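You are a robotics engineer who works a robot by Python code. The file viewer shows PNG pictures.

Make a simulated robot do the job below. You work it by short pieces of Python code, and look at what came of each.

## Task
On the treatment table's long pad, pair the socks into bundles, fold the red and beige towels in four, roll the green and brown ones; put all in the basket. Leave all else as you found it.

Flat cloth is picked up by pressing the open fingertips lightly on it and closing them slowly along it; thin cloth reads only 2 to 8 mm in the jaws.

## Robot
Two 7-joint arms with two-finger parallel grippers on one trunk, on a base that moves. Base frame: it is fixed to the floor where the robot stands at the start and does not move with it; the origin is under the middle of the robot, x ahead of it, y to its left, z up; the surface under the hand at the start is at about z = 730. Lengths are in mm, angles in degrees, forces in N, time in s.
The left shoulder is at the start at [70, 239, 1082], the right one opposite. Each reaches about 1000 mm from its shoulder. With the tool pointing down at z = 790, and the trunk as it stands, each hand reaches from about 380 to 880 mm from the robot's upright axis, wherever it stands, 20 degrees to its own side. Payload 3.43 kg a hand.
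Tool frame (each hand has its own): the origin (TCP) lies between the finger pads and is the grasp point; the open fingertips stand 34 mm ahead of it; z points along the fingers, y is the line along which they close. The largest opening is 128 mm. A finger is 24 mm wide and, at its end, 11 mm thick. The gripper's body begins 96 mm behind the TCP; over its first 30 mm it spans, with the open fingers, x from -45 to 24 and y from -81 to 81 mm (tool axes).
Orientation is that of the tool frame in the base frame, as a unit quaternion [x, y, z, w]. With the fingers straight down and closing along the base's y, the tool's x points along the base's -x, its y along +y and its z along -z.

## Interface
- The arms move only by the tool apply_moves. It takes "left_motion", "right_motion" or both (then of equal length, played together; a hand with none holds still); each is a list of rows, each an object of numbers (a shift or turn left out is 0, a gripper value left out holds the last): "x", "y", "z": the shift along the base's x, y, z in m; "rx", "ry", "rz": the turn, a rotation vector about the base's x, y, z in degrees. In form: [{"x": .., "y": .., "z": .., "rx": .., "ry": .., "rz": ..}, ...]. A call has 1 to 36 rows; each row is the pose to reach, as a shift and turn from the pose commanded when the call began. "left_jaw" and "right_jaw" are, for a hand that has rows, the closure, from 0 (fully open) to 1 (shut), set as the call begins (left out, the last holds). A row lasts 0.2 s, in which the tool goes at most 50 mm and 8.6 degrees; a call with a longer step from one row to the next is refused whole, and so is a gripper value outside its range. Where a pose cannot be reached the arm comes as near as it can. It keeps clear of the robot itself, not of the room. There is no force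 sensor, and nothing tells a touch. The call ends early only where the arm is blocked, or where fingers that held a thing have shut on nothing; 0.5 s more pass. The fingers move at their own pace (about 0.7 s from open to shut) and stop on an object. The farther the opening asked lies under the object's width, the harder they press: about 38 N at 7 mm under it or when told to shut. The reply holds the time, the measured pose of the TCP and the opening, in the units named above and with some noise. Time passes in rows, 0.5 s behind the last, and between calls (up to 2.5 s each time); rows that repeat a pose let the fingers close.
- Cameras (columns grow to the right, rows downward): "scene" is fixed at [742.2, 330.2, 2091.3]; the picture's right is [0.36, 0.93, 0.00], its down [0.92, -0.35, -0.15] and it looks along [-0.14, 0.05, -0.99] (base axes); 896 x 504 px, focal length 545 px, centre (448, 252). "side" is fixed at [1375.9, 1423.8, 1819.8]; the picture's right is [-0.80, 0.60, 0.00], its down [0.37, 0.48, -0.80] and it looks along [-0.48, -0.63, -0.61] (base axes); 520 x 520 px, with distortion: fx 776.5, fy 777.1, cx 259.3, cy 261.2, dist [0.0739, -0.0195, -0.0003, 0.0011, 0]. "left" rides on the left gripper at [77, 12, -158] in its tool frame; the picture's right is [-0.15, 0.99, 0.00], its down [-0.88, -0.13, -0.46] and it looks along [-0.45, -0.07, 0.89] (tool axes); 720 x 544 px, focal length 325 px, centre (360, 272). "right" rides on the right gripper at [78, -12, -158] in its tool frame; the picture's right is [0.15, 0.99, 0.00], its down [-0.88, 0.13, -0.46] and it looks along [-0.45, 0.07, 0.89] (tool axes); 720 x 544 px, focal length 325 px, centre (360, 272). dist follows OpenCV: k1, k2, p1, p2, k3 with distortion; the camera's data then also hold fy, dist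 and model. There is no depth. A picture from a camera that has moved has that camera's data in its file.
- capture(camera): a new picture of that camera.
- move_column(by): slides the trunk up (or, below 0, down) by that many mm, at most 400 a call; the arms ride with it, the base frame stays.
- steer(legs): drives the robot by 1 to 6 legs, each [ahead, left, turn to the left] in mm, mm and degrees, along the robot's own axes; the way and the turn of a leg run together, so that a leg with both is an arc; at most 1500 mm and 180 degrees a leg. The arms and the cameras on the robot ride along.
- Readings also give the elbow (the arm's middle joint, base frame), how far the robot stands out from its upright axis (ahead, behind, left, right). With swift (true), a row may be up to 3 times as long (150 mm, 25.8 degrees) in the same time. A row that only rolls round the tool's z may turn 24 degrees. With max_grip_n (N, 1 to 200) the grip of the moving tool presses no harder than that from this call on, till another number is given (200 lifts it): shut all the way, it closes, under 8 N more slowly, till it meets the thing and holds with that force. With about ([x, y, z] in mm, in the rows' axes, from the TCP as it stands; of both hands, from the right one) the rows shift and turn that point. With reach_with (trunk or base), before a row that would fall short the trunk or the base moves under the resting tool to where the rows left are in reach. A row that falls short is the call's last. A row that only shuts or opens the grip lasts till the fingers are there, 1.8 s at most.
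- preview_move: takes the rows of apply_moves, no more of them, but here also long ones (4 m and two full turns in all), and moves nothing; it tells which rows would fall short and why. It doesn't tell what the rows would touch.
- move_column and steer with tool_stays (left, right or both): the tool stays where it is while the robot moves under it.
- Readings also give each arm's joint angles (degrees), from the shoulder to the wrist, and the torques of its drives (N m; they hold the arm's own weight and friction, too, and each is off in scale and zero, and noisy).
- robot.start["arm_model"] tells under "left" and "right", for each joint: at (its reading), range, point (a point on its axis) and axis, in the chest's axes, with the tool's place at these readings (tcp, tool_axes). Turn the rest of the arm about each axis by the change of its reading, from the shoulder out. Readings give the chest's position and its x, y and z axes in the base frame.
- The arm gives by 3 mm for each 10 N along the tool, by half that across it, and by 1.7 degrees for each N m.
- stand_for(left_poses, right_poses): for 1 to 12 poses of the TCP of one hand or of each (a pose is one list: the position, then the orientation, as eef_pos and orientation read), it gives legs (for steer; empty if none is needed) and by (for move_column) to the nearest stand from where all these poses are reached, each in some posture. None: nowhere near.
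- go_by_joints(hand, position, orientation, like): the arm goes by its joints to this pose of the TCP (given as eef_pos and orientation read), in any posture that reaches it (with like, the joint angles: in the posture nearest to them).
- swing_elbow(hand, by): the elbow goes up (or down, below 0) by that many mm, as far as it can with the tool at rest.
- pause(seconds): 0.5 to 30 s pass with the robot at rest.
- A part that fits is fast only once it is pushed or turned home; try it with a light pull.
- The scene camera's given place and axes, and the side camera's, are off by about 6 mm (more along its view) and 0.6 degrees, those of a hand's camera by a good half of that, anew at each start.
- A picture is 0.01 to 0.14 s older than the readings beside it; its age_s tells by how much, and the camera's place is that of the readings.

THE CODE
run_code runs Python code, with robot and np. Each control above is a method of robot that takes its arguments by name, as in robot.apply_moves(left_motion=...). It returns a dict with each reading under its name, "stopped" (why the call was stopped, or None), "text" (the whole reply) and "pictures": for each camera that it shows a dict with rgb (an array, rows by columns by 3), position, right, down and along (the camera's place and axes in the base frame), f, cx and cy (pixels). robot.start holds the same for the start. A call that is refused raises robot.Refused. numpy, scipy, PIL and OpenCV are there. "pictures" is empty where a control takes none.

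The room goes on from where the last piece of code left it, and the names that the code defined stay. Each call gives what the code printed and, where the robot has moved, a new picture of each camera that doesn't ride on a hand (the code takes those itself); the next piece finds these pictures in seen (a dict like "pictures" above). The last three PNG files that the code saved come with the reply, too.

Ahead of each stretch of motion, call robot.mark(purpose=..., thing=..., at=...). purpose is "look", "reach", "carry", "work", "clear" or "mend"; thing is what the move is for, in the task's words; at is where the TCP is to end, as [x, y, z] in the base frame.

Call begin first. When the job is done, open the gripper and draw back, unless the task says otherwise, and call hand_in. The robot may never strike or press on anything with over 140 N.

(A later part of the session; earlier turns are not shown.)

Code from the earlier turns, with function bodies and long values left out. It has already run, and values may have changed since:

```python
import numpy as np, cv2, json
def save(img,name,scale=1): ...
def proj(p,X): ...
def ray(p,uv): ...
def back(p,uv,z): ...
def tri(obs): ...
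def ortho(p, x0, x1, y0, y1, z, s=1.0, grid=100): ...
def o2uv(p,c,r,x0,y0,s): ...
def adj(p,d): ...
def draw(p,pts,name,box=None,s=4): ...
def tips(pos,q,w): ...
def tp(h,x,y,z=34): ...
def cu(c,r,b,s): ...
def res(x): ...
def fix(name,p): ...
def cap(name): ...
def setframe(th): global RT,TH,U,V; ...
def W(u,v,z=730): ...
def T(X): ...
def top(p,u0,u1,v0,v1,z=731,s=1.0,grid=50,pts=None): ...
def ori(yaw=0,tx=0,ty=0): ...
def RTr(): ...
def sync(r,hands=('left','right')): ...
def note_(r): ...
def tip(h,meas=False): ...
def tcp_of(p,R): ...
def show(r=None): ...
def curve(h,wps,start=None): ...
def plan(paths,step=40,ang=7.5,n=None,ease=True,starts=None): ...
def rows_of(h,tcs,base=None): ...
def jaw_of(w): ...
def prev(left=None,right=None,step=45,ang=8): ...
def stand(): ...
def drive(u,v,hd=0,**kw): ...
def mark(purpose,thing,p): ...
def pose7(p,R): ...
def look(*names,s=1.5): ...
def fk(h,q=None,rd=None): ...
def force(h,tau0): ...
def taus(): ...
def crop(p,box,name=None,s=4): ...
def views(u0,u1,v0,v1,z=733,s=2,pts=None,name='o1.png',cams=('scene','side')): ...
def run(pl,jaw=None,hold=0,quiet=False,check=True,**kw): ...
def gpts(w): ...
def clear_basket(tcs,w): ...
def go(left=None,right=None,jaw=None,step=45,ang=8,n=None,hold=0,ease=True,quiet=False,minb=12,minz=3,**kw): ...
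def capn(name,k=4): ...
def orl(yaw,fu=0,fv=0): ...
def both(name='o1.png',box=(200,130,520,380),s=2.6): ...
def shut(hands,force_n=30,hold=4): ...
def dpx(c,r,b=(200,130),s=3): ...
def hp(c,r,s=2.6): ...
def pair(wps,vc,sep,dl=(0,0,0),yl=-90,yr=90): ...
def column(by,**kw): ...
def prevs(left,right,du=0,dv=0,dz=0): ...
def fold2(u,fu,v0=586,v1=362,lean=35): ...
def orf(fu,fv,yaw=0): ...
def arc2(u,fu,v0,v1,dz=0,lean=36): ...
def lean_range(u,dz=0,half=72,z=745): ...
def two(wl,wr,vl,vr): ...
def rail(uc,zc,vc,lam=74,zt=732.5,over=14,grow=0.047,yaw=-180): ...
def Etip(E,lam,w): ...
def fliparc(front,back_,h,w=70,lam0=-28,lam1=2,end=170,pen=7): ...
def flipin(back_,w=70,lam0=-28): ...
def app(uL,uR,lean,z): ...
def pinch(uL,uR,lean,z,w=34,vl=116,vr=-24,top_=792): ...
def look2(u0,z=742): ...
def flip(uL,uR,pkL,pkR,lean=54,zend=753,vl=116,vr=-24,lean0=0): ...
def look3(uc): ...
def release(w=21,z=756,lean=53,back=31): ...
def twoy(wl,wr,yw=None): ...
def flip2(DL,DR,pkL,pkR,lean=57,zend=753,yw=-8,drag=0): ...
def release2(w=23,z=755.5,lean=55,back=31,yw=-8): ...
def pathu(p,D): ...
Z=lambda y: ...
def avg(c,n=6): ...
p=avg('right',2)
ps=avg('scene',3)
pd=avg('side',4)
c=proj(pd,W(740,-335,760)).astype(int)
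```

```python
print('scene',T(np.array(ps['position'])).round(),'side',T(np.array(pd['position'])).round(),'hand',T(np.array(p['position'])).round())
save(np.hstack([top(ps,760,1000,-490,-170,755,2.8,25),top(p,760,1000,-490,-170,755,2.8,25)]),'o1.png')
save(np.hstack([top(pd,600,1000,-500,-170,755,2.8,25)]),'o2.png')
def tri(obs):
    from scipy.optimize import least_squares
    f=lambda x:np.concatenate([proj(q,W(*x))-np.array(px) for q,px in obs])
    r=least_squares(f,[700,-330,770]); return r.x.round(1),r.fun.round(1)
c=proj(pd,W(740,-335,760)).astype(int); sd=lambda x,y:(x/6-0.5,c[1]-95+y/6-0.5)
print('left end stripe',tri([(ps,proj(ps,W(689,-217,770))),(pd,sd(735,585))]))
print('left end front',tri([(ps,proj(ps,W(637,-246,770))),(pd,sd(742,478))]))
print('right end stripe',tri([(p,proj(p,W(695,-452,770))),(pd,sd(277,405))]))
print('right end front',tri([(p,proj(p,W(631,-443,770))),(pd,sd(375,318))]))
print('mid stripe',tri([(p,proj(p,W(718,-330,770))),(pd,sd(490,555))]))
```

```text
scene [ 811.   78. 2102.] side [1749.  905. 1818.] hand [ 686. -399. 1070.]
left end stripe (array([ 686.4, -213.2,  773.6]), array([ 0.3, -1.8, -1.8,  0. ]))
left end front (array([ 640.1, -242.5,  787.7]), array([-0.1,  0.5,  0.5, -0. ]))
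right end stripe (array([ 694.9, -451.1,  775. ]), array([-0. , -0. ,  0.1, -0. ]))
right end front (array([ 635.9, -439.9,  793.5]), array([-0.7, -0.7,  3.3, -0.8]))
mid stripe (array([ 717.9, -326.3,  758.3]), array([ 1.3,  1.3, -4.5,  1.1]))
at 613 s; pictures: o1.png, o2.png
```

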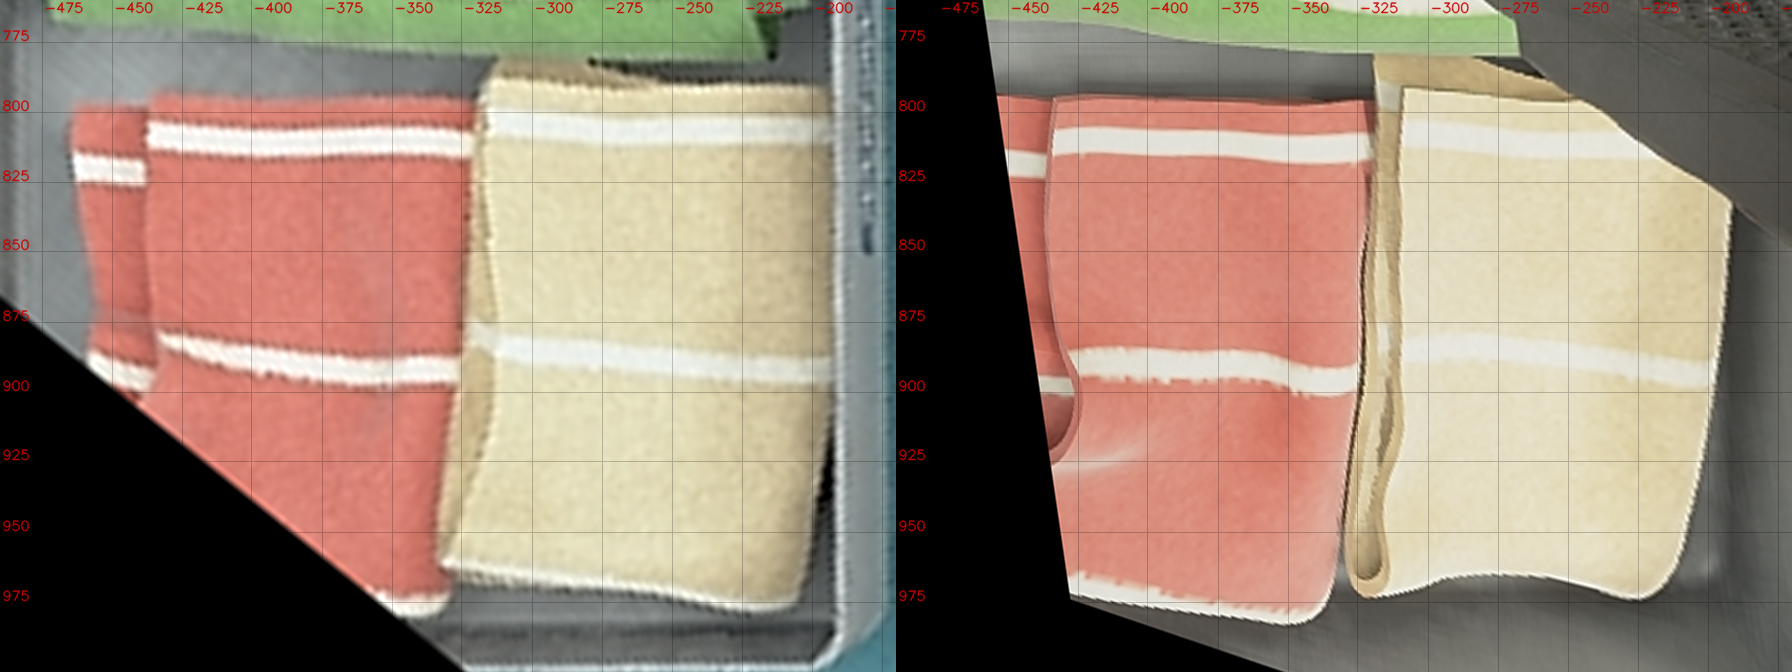

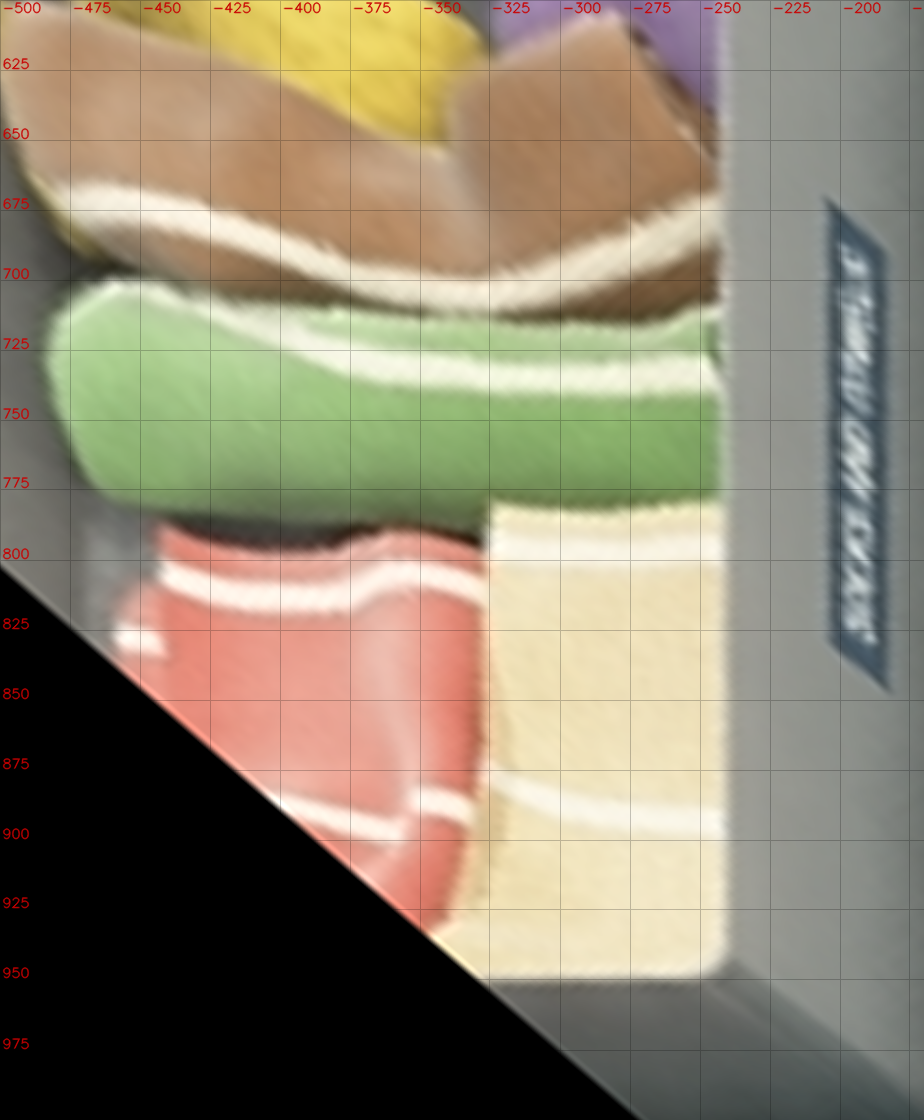

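```python
mark('mend','brown towel',(683,-338,738))
go(right=[((683,-338,820),orl(90,0)),((683,-338,772),orl(90,0))],step=30,jaw={'right':80},quiet=True)
p=cap('right'); save(crop(p,(160,40,560,340),s=2.6),'o0.png')
go(right=[((683,-338,752),orl(90,0))],step=8)
p=cap('right'); save(crop(p,(160,40,560,340),s=2.6),'o2.png')
pd=avg('side',3)
c=proj(pd,W(740,-335,760)).astype(int); save(crop(pd,(0,c[1]-95,180,c[1]+70),s=6),'s.png')
```

```text
left tip [665.9 369.4 915.4] cmd [665. 370. 915.] w 100.2 j [109, 61, -118, 125, 89, -74, -27]
right tip [ 682.8 -339.   752.9] cmd [ 683. -338.  752.] w 79.6 j [62, 63, -83, 110, 71, -77, -42]
at 616 s; pictures: scene, side, o0.png, o2.png, s.png
```

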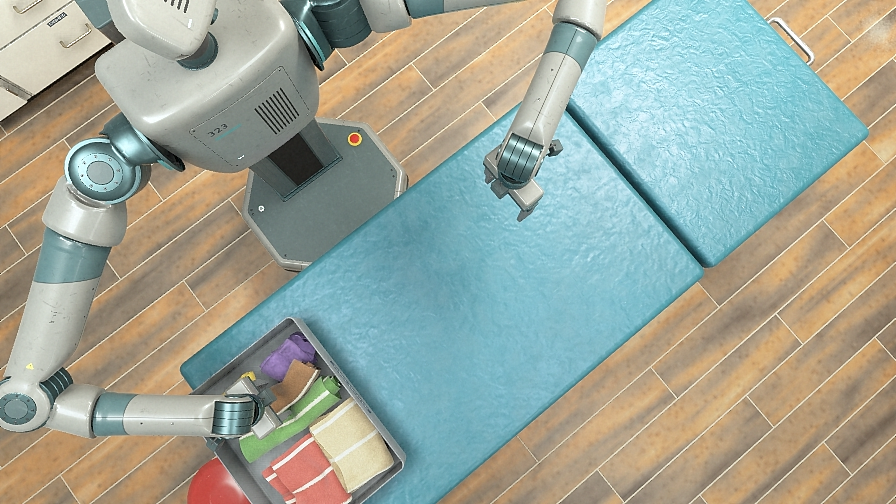

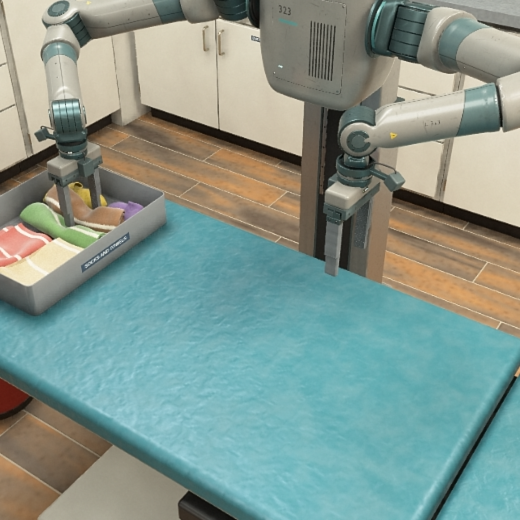

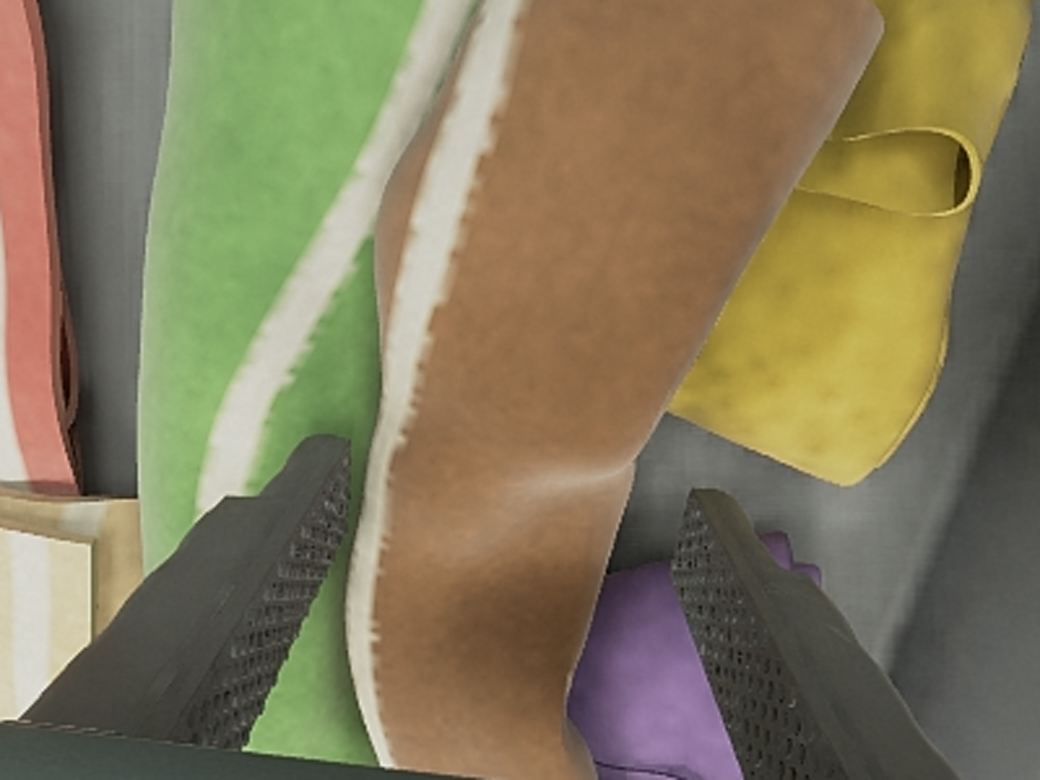

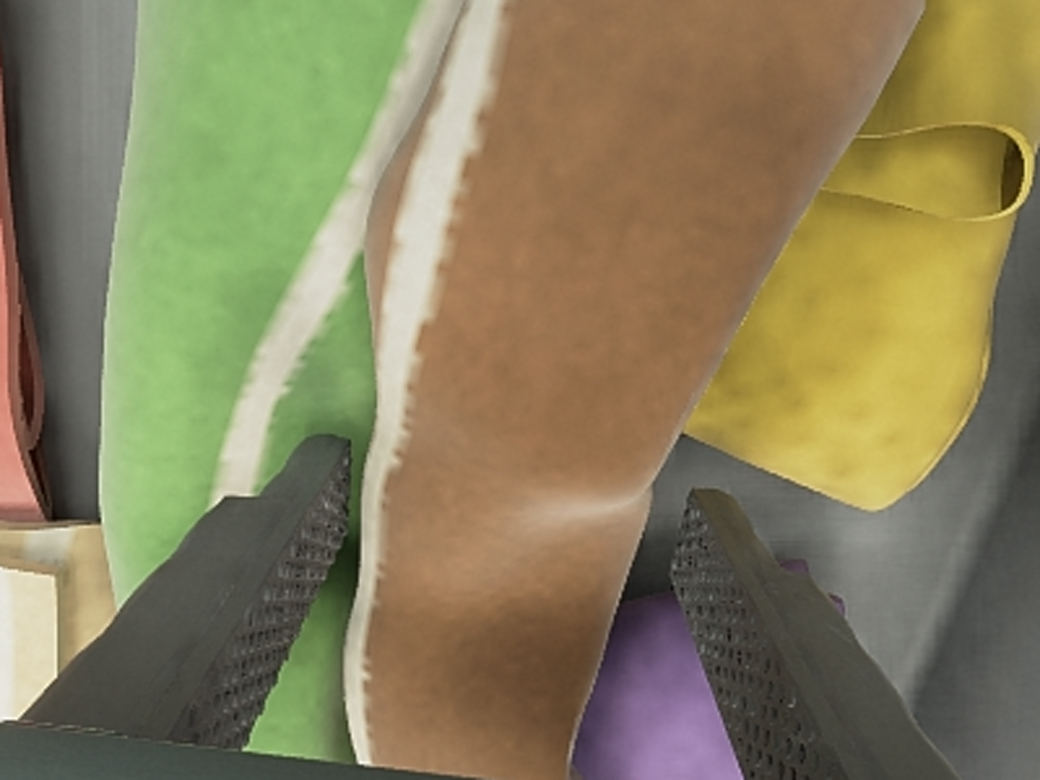

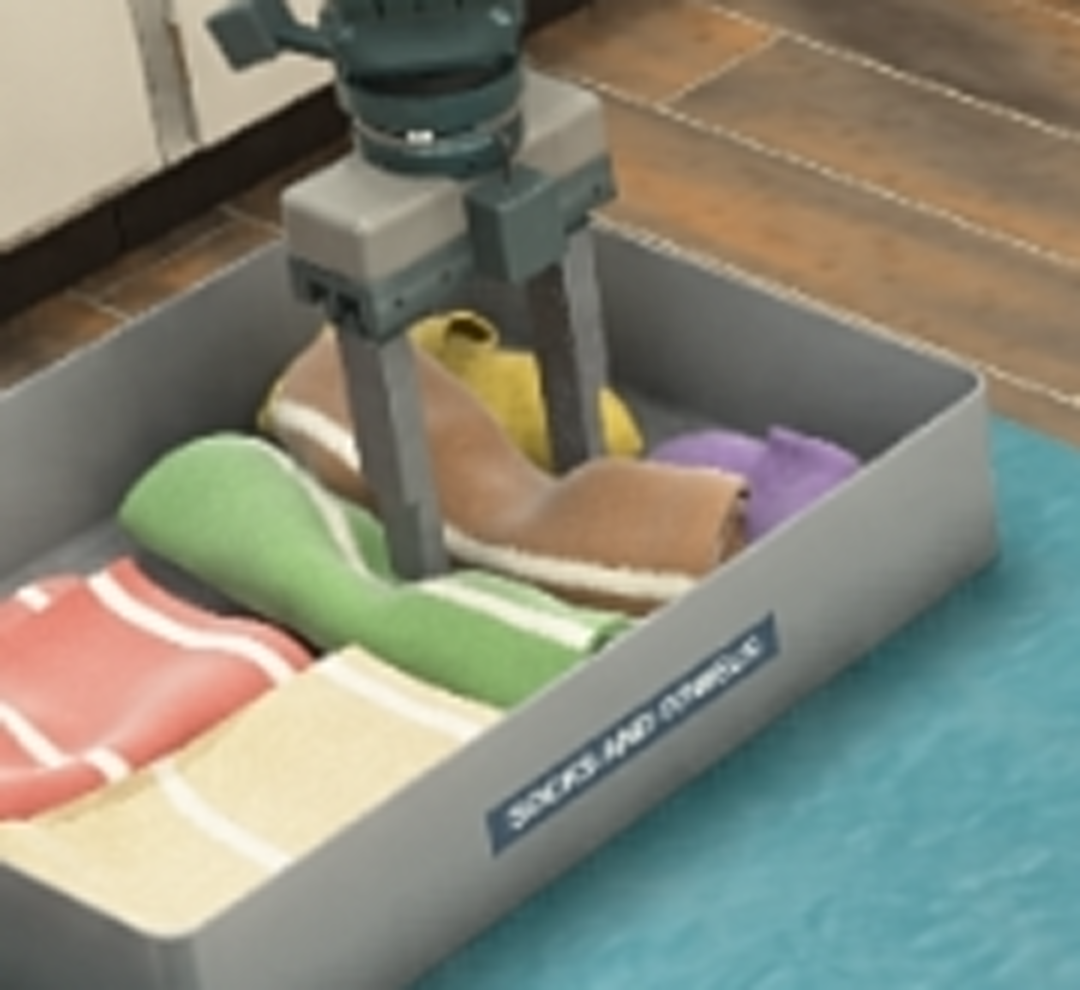

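```python
mark('mend','brown towel',(672,-340,738))
go(right=[((683,-339,763),orl(90,0))],n=1,quiet=True)
go(right=[((672,-340,762),orl(90,0))],n=2,jaw={'right':62},max_grip_n=6,quiet=True)
p=cap('right'); save(crop(p,(160,40,560,340),s=2.6),'o0.png')
go(right=[((672,-340,748),orl(90,0))],step=8)
p=cap('right'); save(crop(p,(160,40,560,340),s=2.6),'o2.png')
pd=avg('side',3)
c=proj(pd,W(740,-335,760)).astype(int); save(crop(pd,(0,c[1]-95,180,c[1]+70),s=6),'s.png')
```

```text
left tip [665.9 369.5 915.5] cmd [665. 370. 915.] w 100.2 j [109, 61, -118, 125, 89, -74, -27]
right tip [ 672.3 -340.5  748.9] cmd [ 672. -340.  748.] w 61.6 j [61, 64, -83, 112, 70, -76, -41]
at 619 s; pictures: scene, side, o0.png, o2.png, s.png
```

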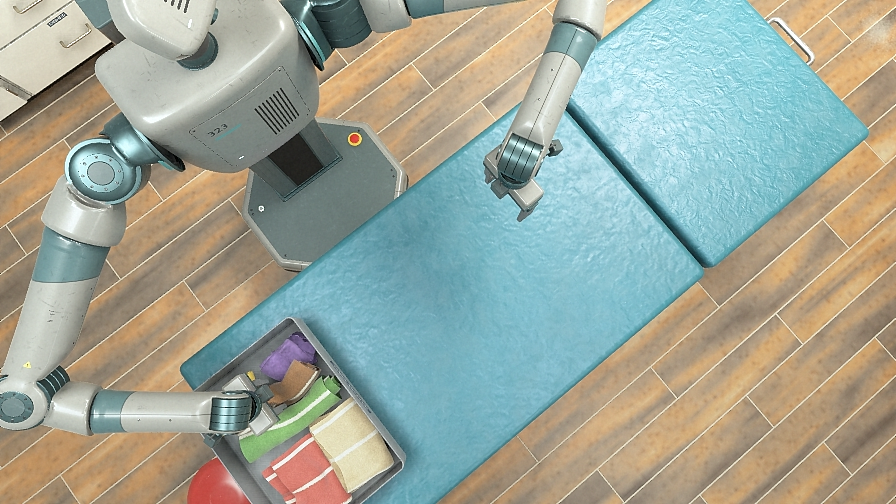

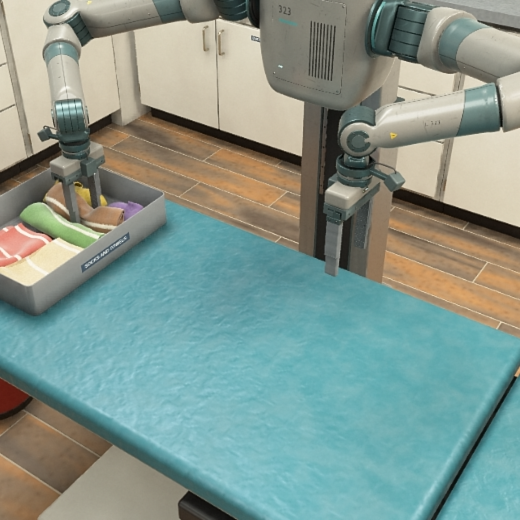

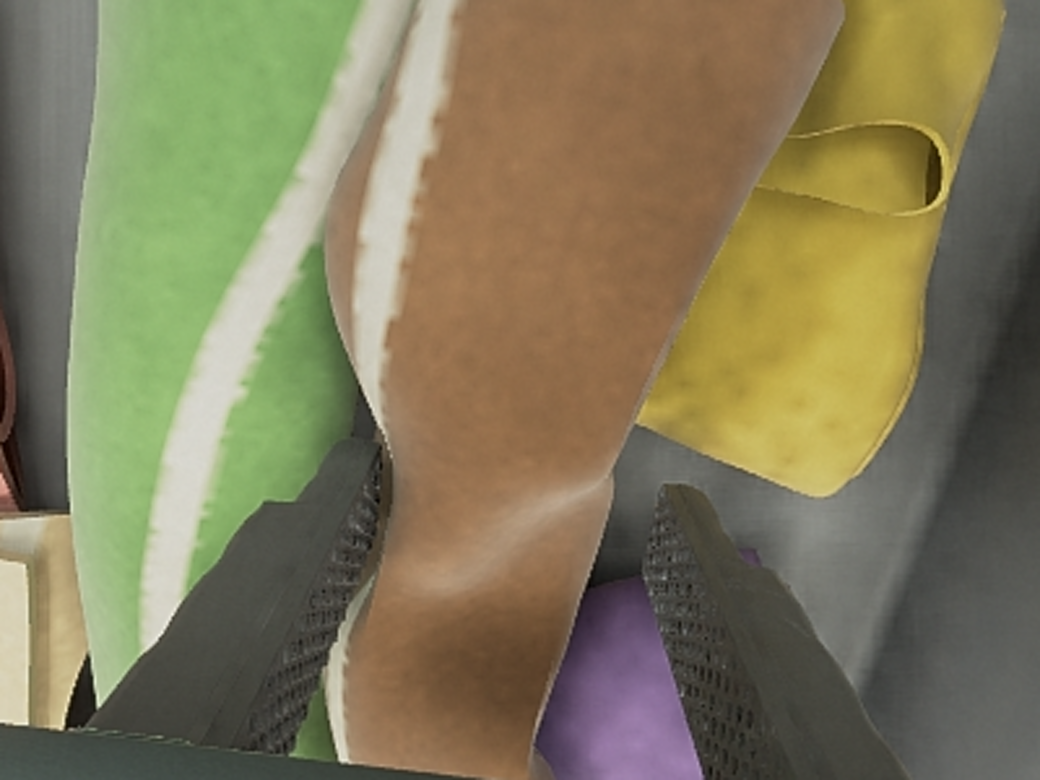

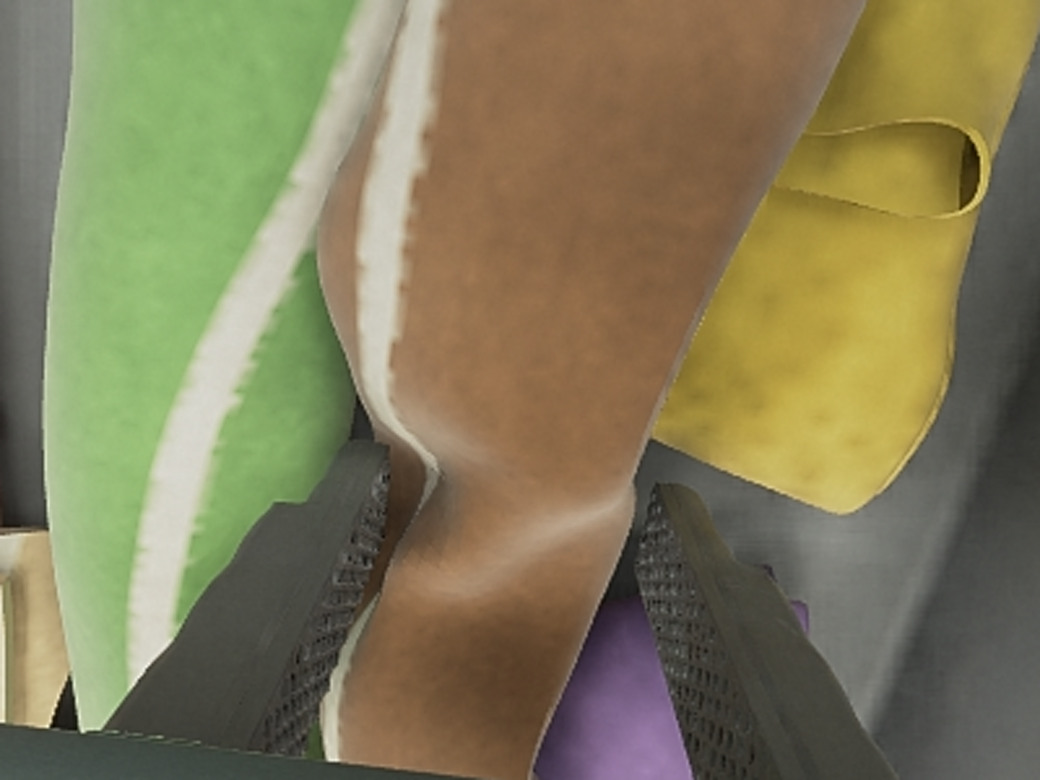

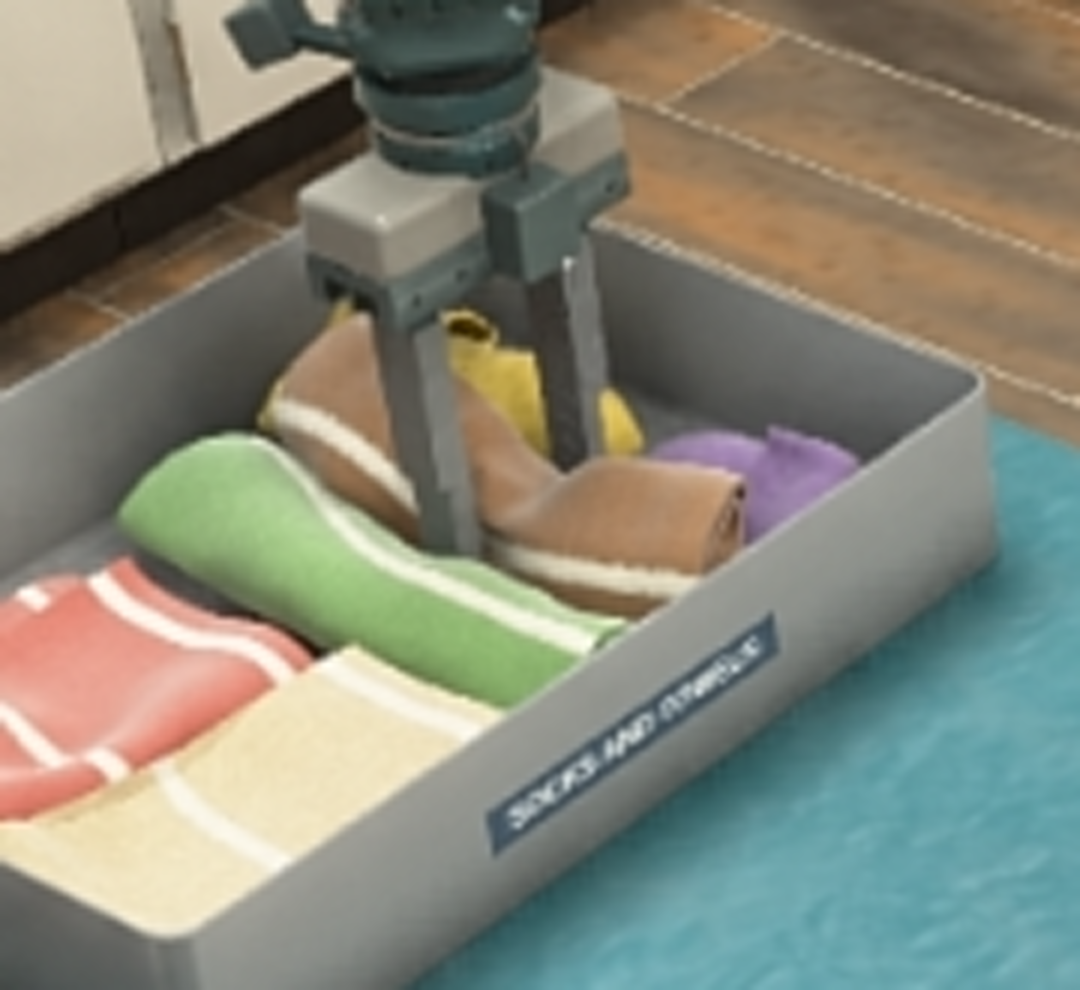

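```python
mark('mend','brown towel',(682,-340,739))
go(right=[((675,-340,754),orl(90,0)),((682,-340,754),orl(90,0))],n=2,jaw={'right':80},quiet=True)
p=cap('right'); save(crop(p,(160,40,560,340),s=2.6),'o0.png')
go(right=[((682,-340,741),orl(90,0))],step=7)
p=cap('right'); save(crop(p,(160,40,560,340),s=2.6),'o2.png')
pd=avg('side',3)
c=proj(pd,W(740,-335,760)).astype(int); save(crop(pd,(0,c[1]-95,180,c[1]+70),s=6),'s.png')
```

```text
left tip [666.1 369.4 915.5] cmd [665. 370. 915.] w 100.2 j [109, 61, -118, 125, 89, -74, -27]
right tip [ 681.2 -340.7  740.8] cmd [ 682. -340.  741.] w 79.6 j [60, 63, -83, 109, 70, -76, -42]
at 621 s; pictures: scene, side, o0.png, o2.png, s.png
```

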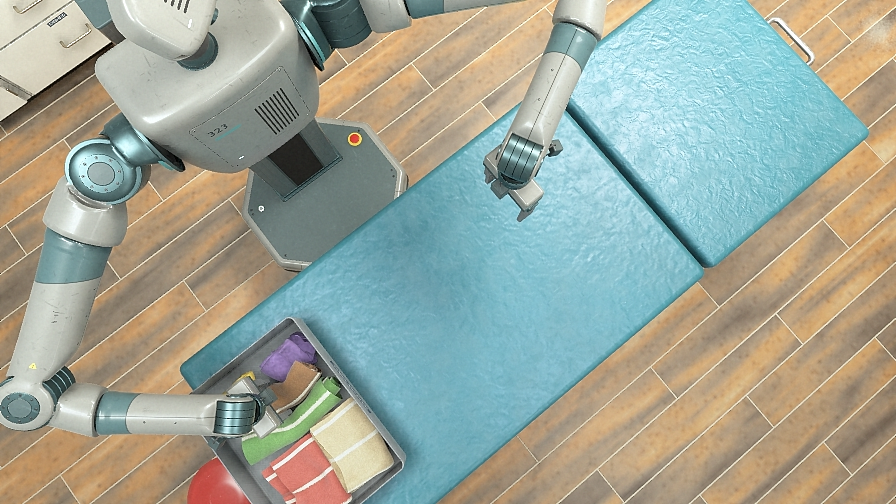

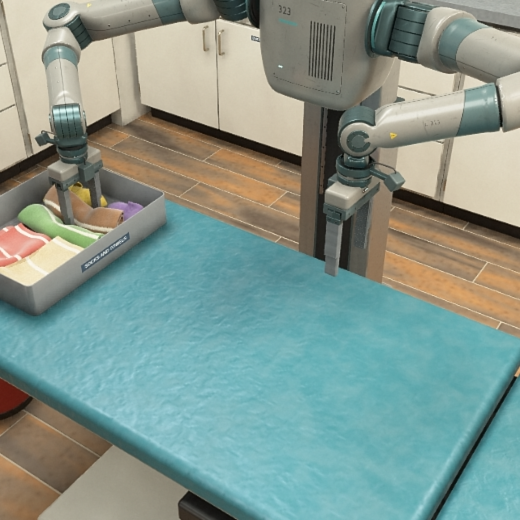

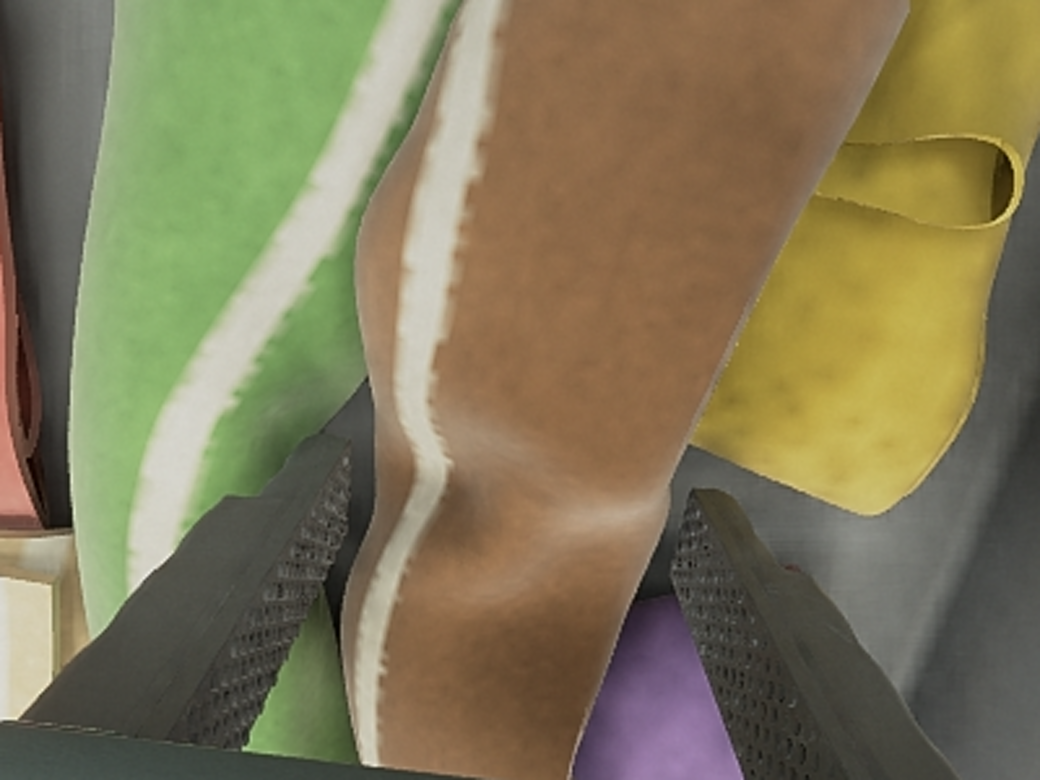

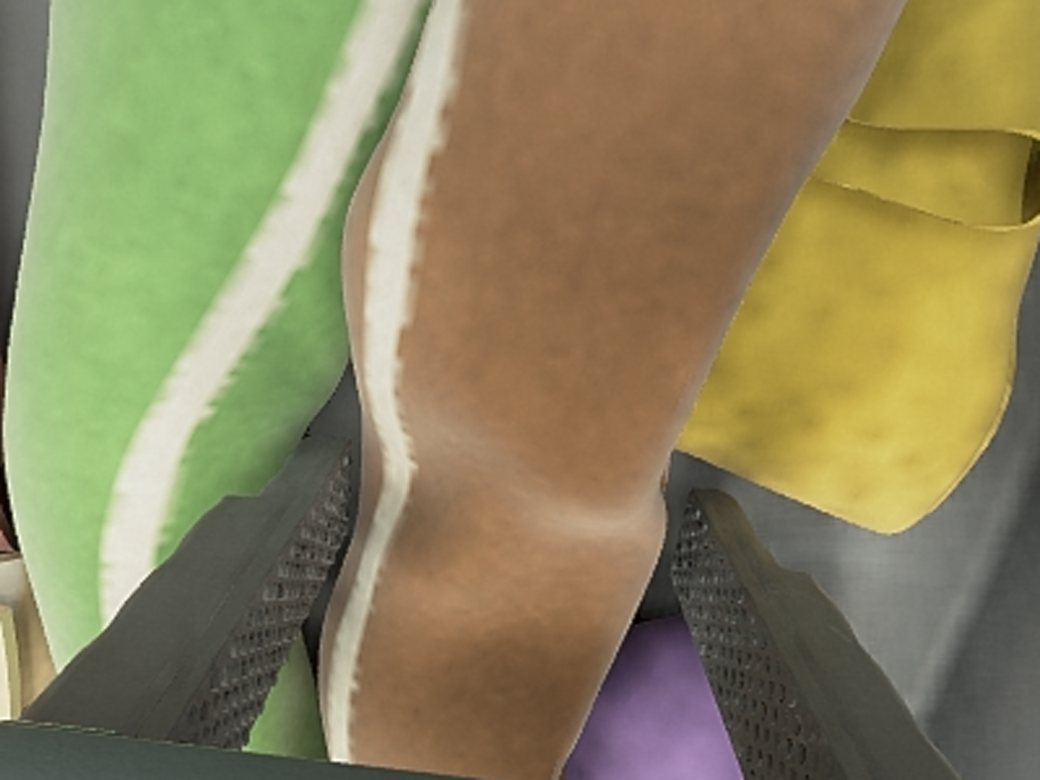

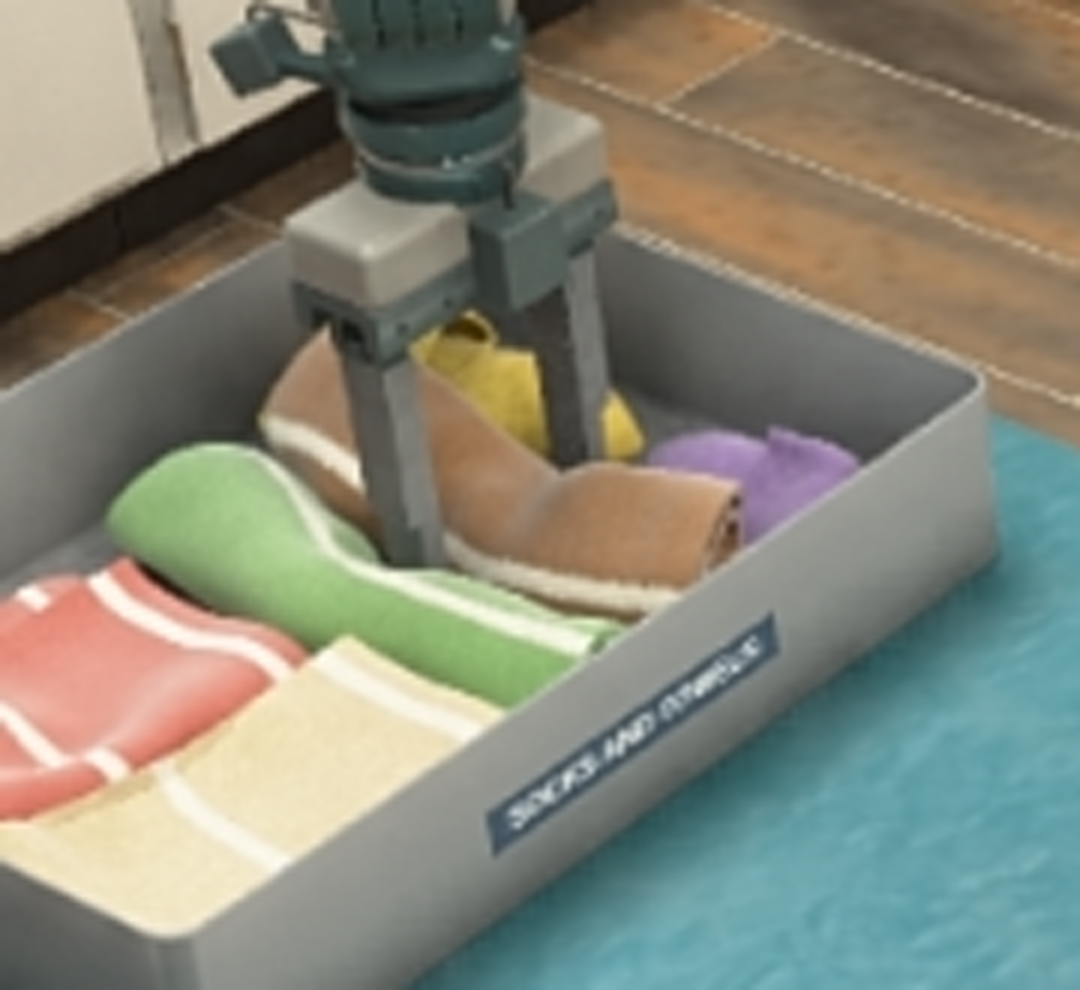

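```python
mark('mend','brown towel',(679,-340,737.5))
go(right=[((679,-340,737.5),orl(90,0))],n=1,hold=5,jaw={'right':24},max_grip_n=6)
p=cap('right'); save(crop(p,(160,40,560,340),s=2.6),'o0.png')
mark('carry','brown towel',(835,-335,766))
go(right=[((677,-340,780),orl(90,0)),((682,-338,835),orl(90,0)),((705,-336,872),orl(90,2))],step=24)
p=cap('right'); save(p['rgb'],'o2.png')
pd=avg('side',3)
c=proj(pd,W(740,-335,760)).astype(int); save(crop(pd,(0,c[1]-95,180,c[1]+70),s=6),'s.png')
```

```text
left tip [666.1 369.4 915.4] cmd [665. 370. 915.] w 100.2 j [109, 61, -118, 125, 89, -74, -27]
right tip [ 679.3 -340.9  737.4] cmd [ 679.  -340.   737.5] w 52.6 j [60, 63, -83, 109, 70, -76, -42]
left tip [666.2 369.3 915.3] cmd [665. 370. 915.] w 100.2 j [109, 61, -118, 126, 89, -74, -27]
right tip [ 705.  -336.8  871.9] cmd [ 705. -336.  872.] w 26.5 j [72, 64, -78, 114, 80, -88, -42]
at 626 s; pictures: scene, side, o0.png, o2.png, s.png
```

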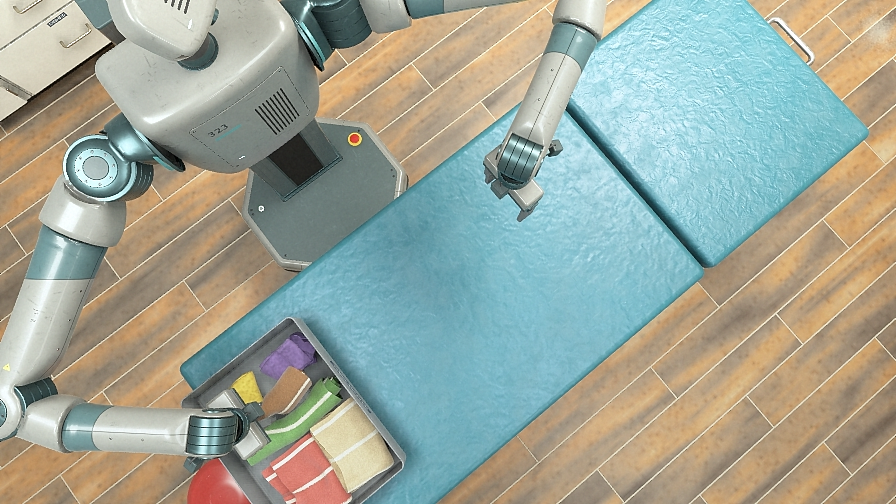

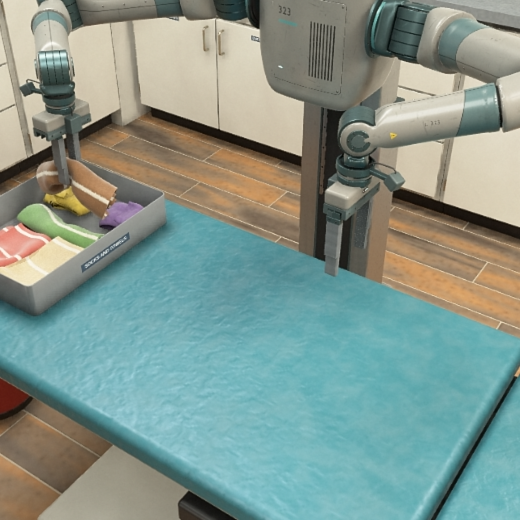

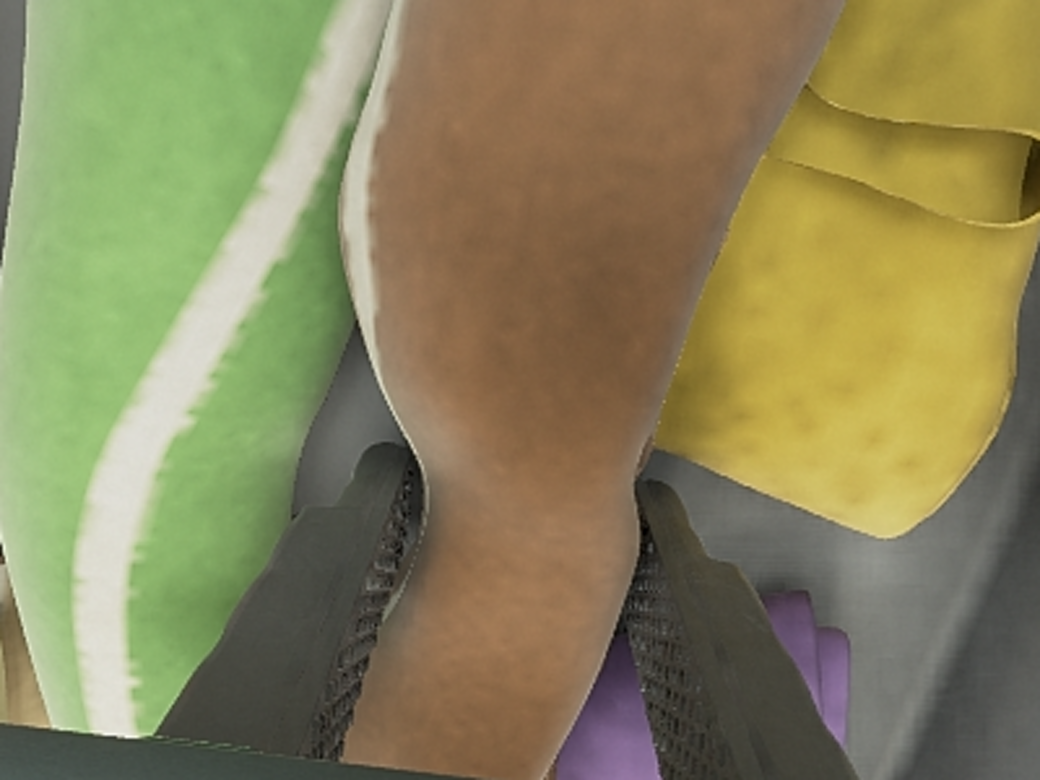

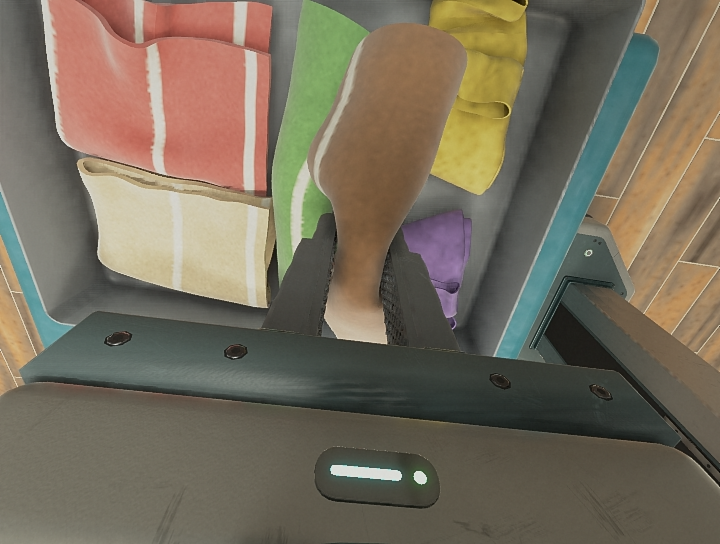

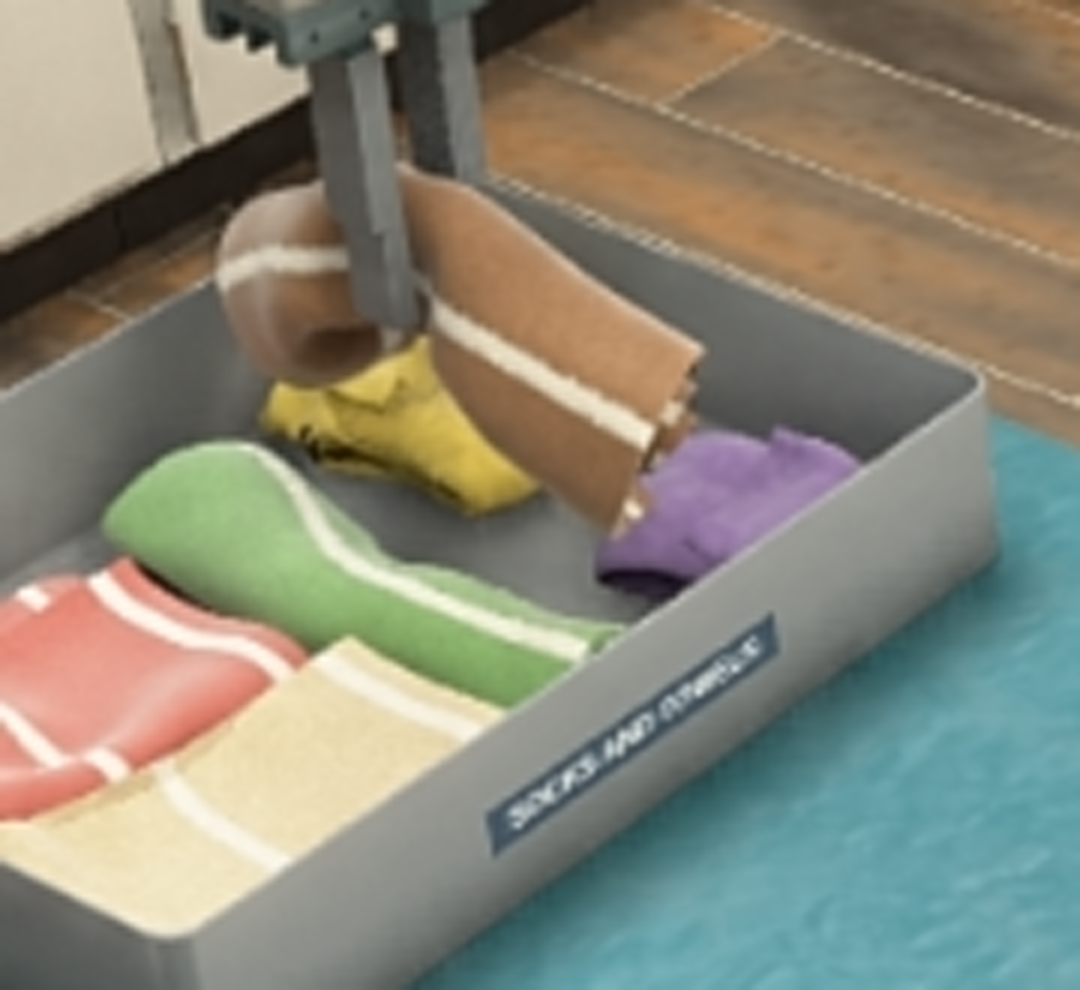

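```python
mark('carry','brown towel',(848,-333,769))
go(right=[((780,-334,874),orl(90,12)),((832,-333,852),orl(90,20)),((842,-333,822),orl(90,22))],step=28)
p=cap('right'); save(p['rgb'],'o2.png')
ps=avg('scene',2); pd=avg('side',3)
save(np.hstack([top(ps,660,980,-520,-150,790,2.4),top(p,660,980,-520,-150,790,2.4)]),'o1.png')
c=proj(pd,W(740,-335,760)).astype(int); save(crop(pd,(0,c[1]-75,180,c[1]+90),s=6),'s.png')
```

```text
left tip [666.  369.3 915.5] cmd [665. 370. 915.] w 100.2 j [109, 61, -118, 126, 89, -74, -27]
right tip [ 842.  -334.2  821.5] cmd [ 842.  -334.2  821.5] w 23.8 j [66, 58, -78, 103, 60, -69, -42]
STOPPED stopped in row 8 (right hand): the held thing left the tool; the commanded pose is now the measured one time: 628.0
left_eef_pos: [514.2, 560.3, 949.5]
left_orientation: [0.584, 0.811, 0.014, 0.011]
left_gripper_width: 100.2
left_joint angles: [108.9, 60.7, -118.4, 125.5, 88.7, -74.1, -26.6]
left_joint torques: [18.22, -4.8, 9.78, -0.65, -0.14, -0.11, 0.14]
left_elbow: [247.0, 761.0, 1273.0]
right_eef_pos: [892.4, -55.4, 853.0]
right_orientation: [0.796, -0.575, 0.111, -0.155]
right_gripper_width: 23.8
right_joint angles: [66.1, 58.3, -78.3, 102.9, 59.8, -68.6, -42.4]
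right_joint torques: [18.95, 8.27, 4.27, 0.28, -0.43, 0.73, -0.27]
right_elbow: [620.0, -365.0, 1116.0]
right joints allow a turn about the tool's z of: [310.0, -140.0]
trunk travel left (down, up): [-692.0, 248.0]
robot x, y, heading: [147.3, 101.7, 17.9]
stands out: [690.0, 300.0, 680.0, 670.0]
chest position: [154.1, 100.9, 1211.7]
chest axes: [[0.9507, 0.31, -0.0036], [-0.31, 0.9508, 0.0001], [0.0034, 0.001, 1.0]]
stopped in row 8 (right hand): the held thing left the tool; the commanded pose is now the measured one
Traceback (most recent call last):
  File "code210", line 2, in <module>
    go(right=[((780,-334,874),orl(90,12)),((832,-333,852),orl(90,20)),((842,-333,822),orl(90,22))],step=28)
    ~~^^^^^^^^^^^^^^^^^^^^^^^^^^^^^^^^^^^^^^^^^^^^^^^^^^^^^^^^^^^^^^^^^^^^^^^^^^^^^^^^^^^^^^^^^^^^^^^^^^^^^
  File "code29", line 37, in go
    return run(pl,jaw,hold,quiet,**kw)
  File "code17", line 18, in run
    sync(r,list(pl)); show(); raise RuntimeError('stopped: '+str(r['stopped'])+r['text'][:400])
                              ^^^^^^^^^^^^^^^^^^^^^^^^^^^^^^^^^^^^^^^^^^^^^^^^^^^^^^^^^^^^^^^^^
RuntimeError: stopped: stopped in row 8 (right hand): the held thing left the tool; the commanded pose is now the measured onetime: 628.0
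left_eef_pos: [514.2, 560.3, 949.5]
left_orientation: [0.584, 0.811, 0.014, 0.011]
left_gripper_width: 100.2
left_joint angles: [108.9, 60.7, -118.4, 125.5, 88.7, -74.1, -26.6]
left_joint torques: [18.22, -4.8, 9.78, -0.65, -0.14, -0.11, 0.14]
left_elbow: [247.0, 761.0, 1273.0]
right_eef_pos: [892.4, -55.4, 853.0]
right_orientation: [0.796, -0.575, 0.111, -0.155]
right_gripper_width: 2
at 628 s; pictures: scene, side
```

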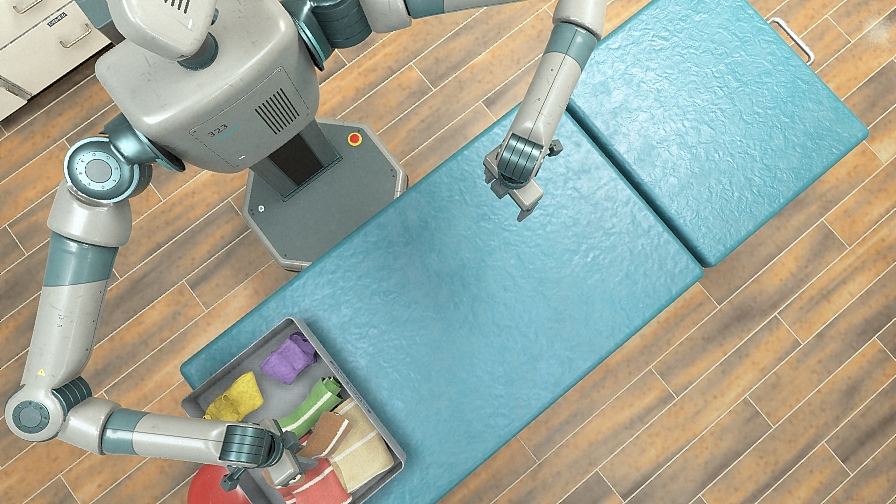

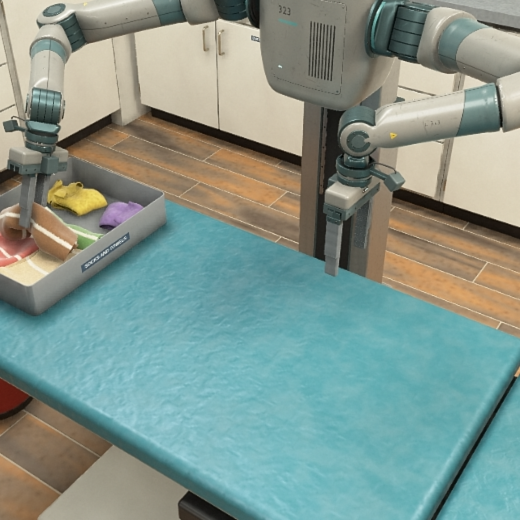

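```python
p=cap('right'); save(p['rgb'],'o2.png')
ps=avg('scene',2); pd=avg('side',3)
save(np.hstack([top(ps,660,980,-520,-150,790,2.4),top(p,660,980,-520,-150,790,2.4)]),'o1.png')
c=proj(pd,W(740,-335,760)).astype(int); save(crop(pd,(0,c[1]-75,180,c[1]+90),s=6),'s.png')
```

```text
at 628 s; pictures: o2.png, o1.png, s.png
```

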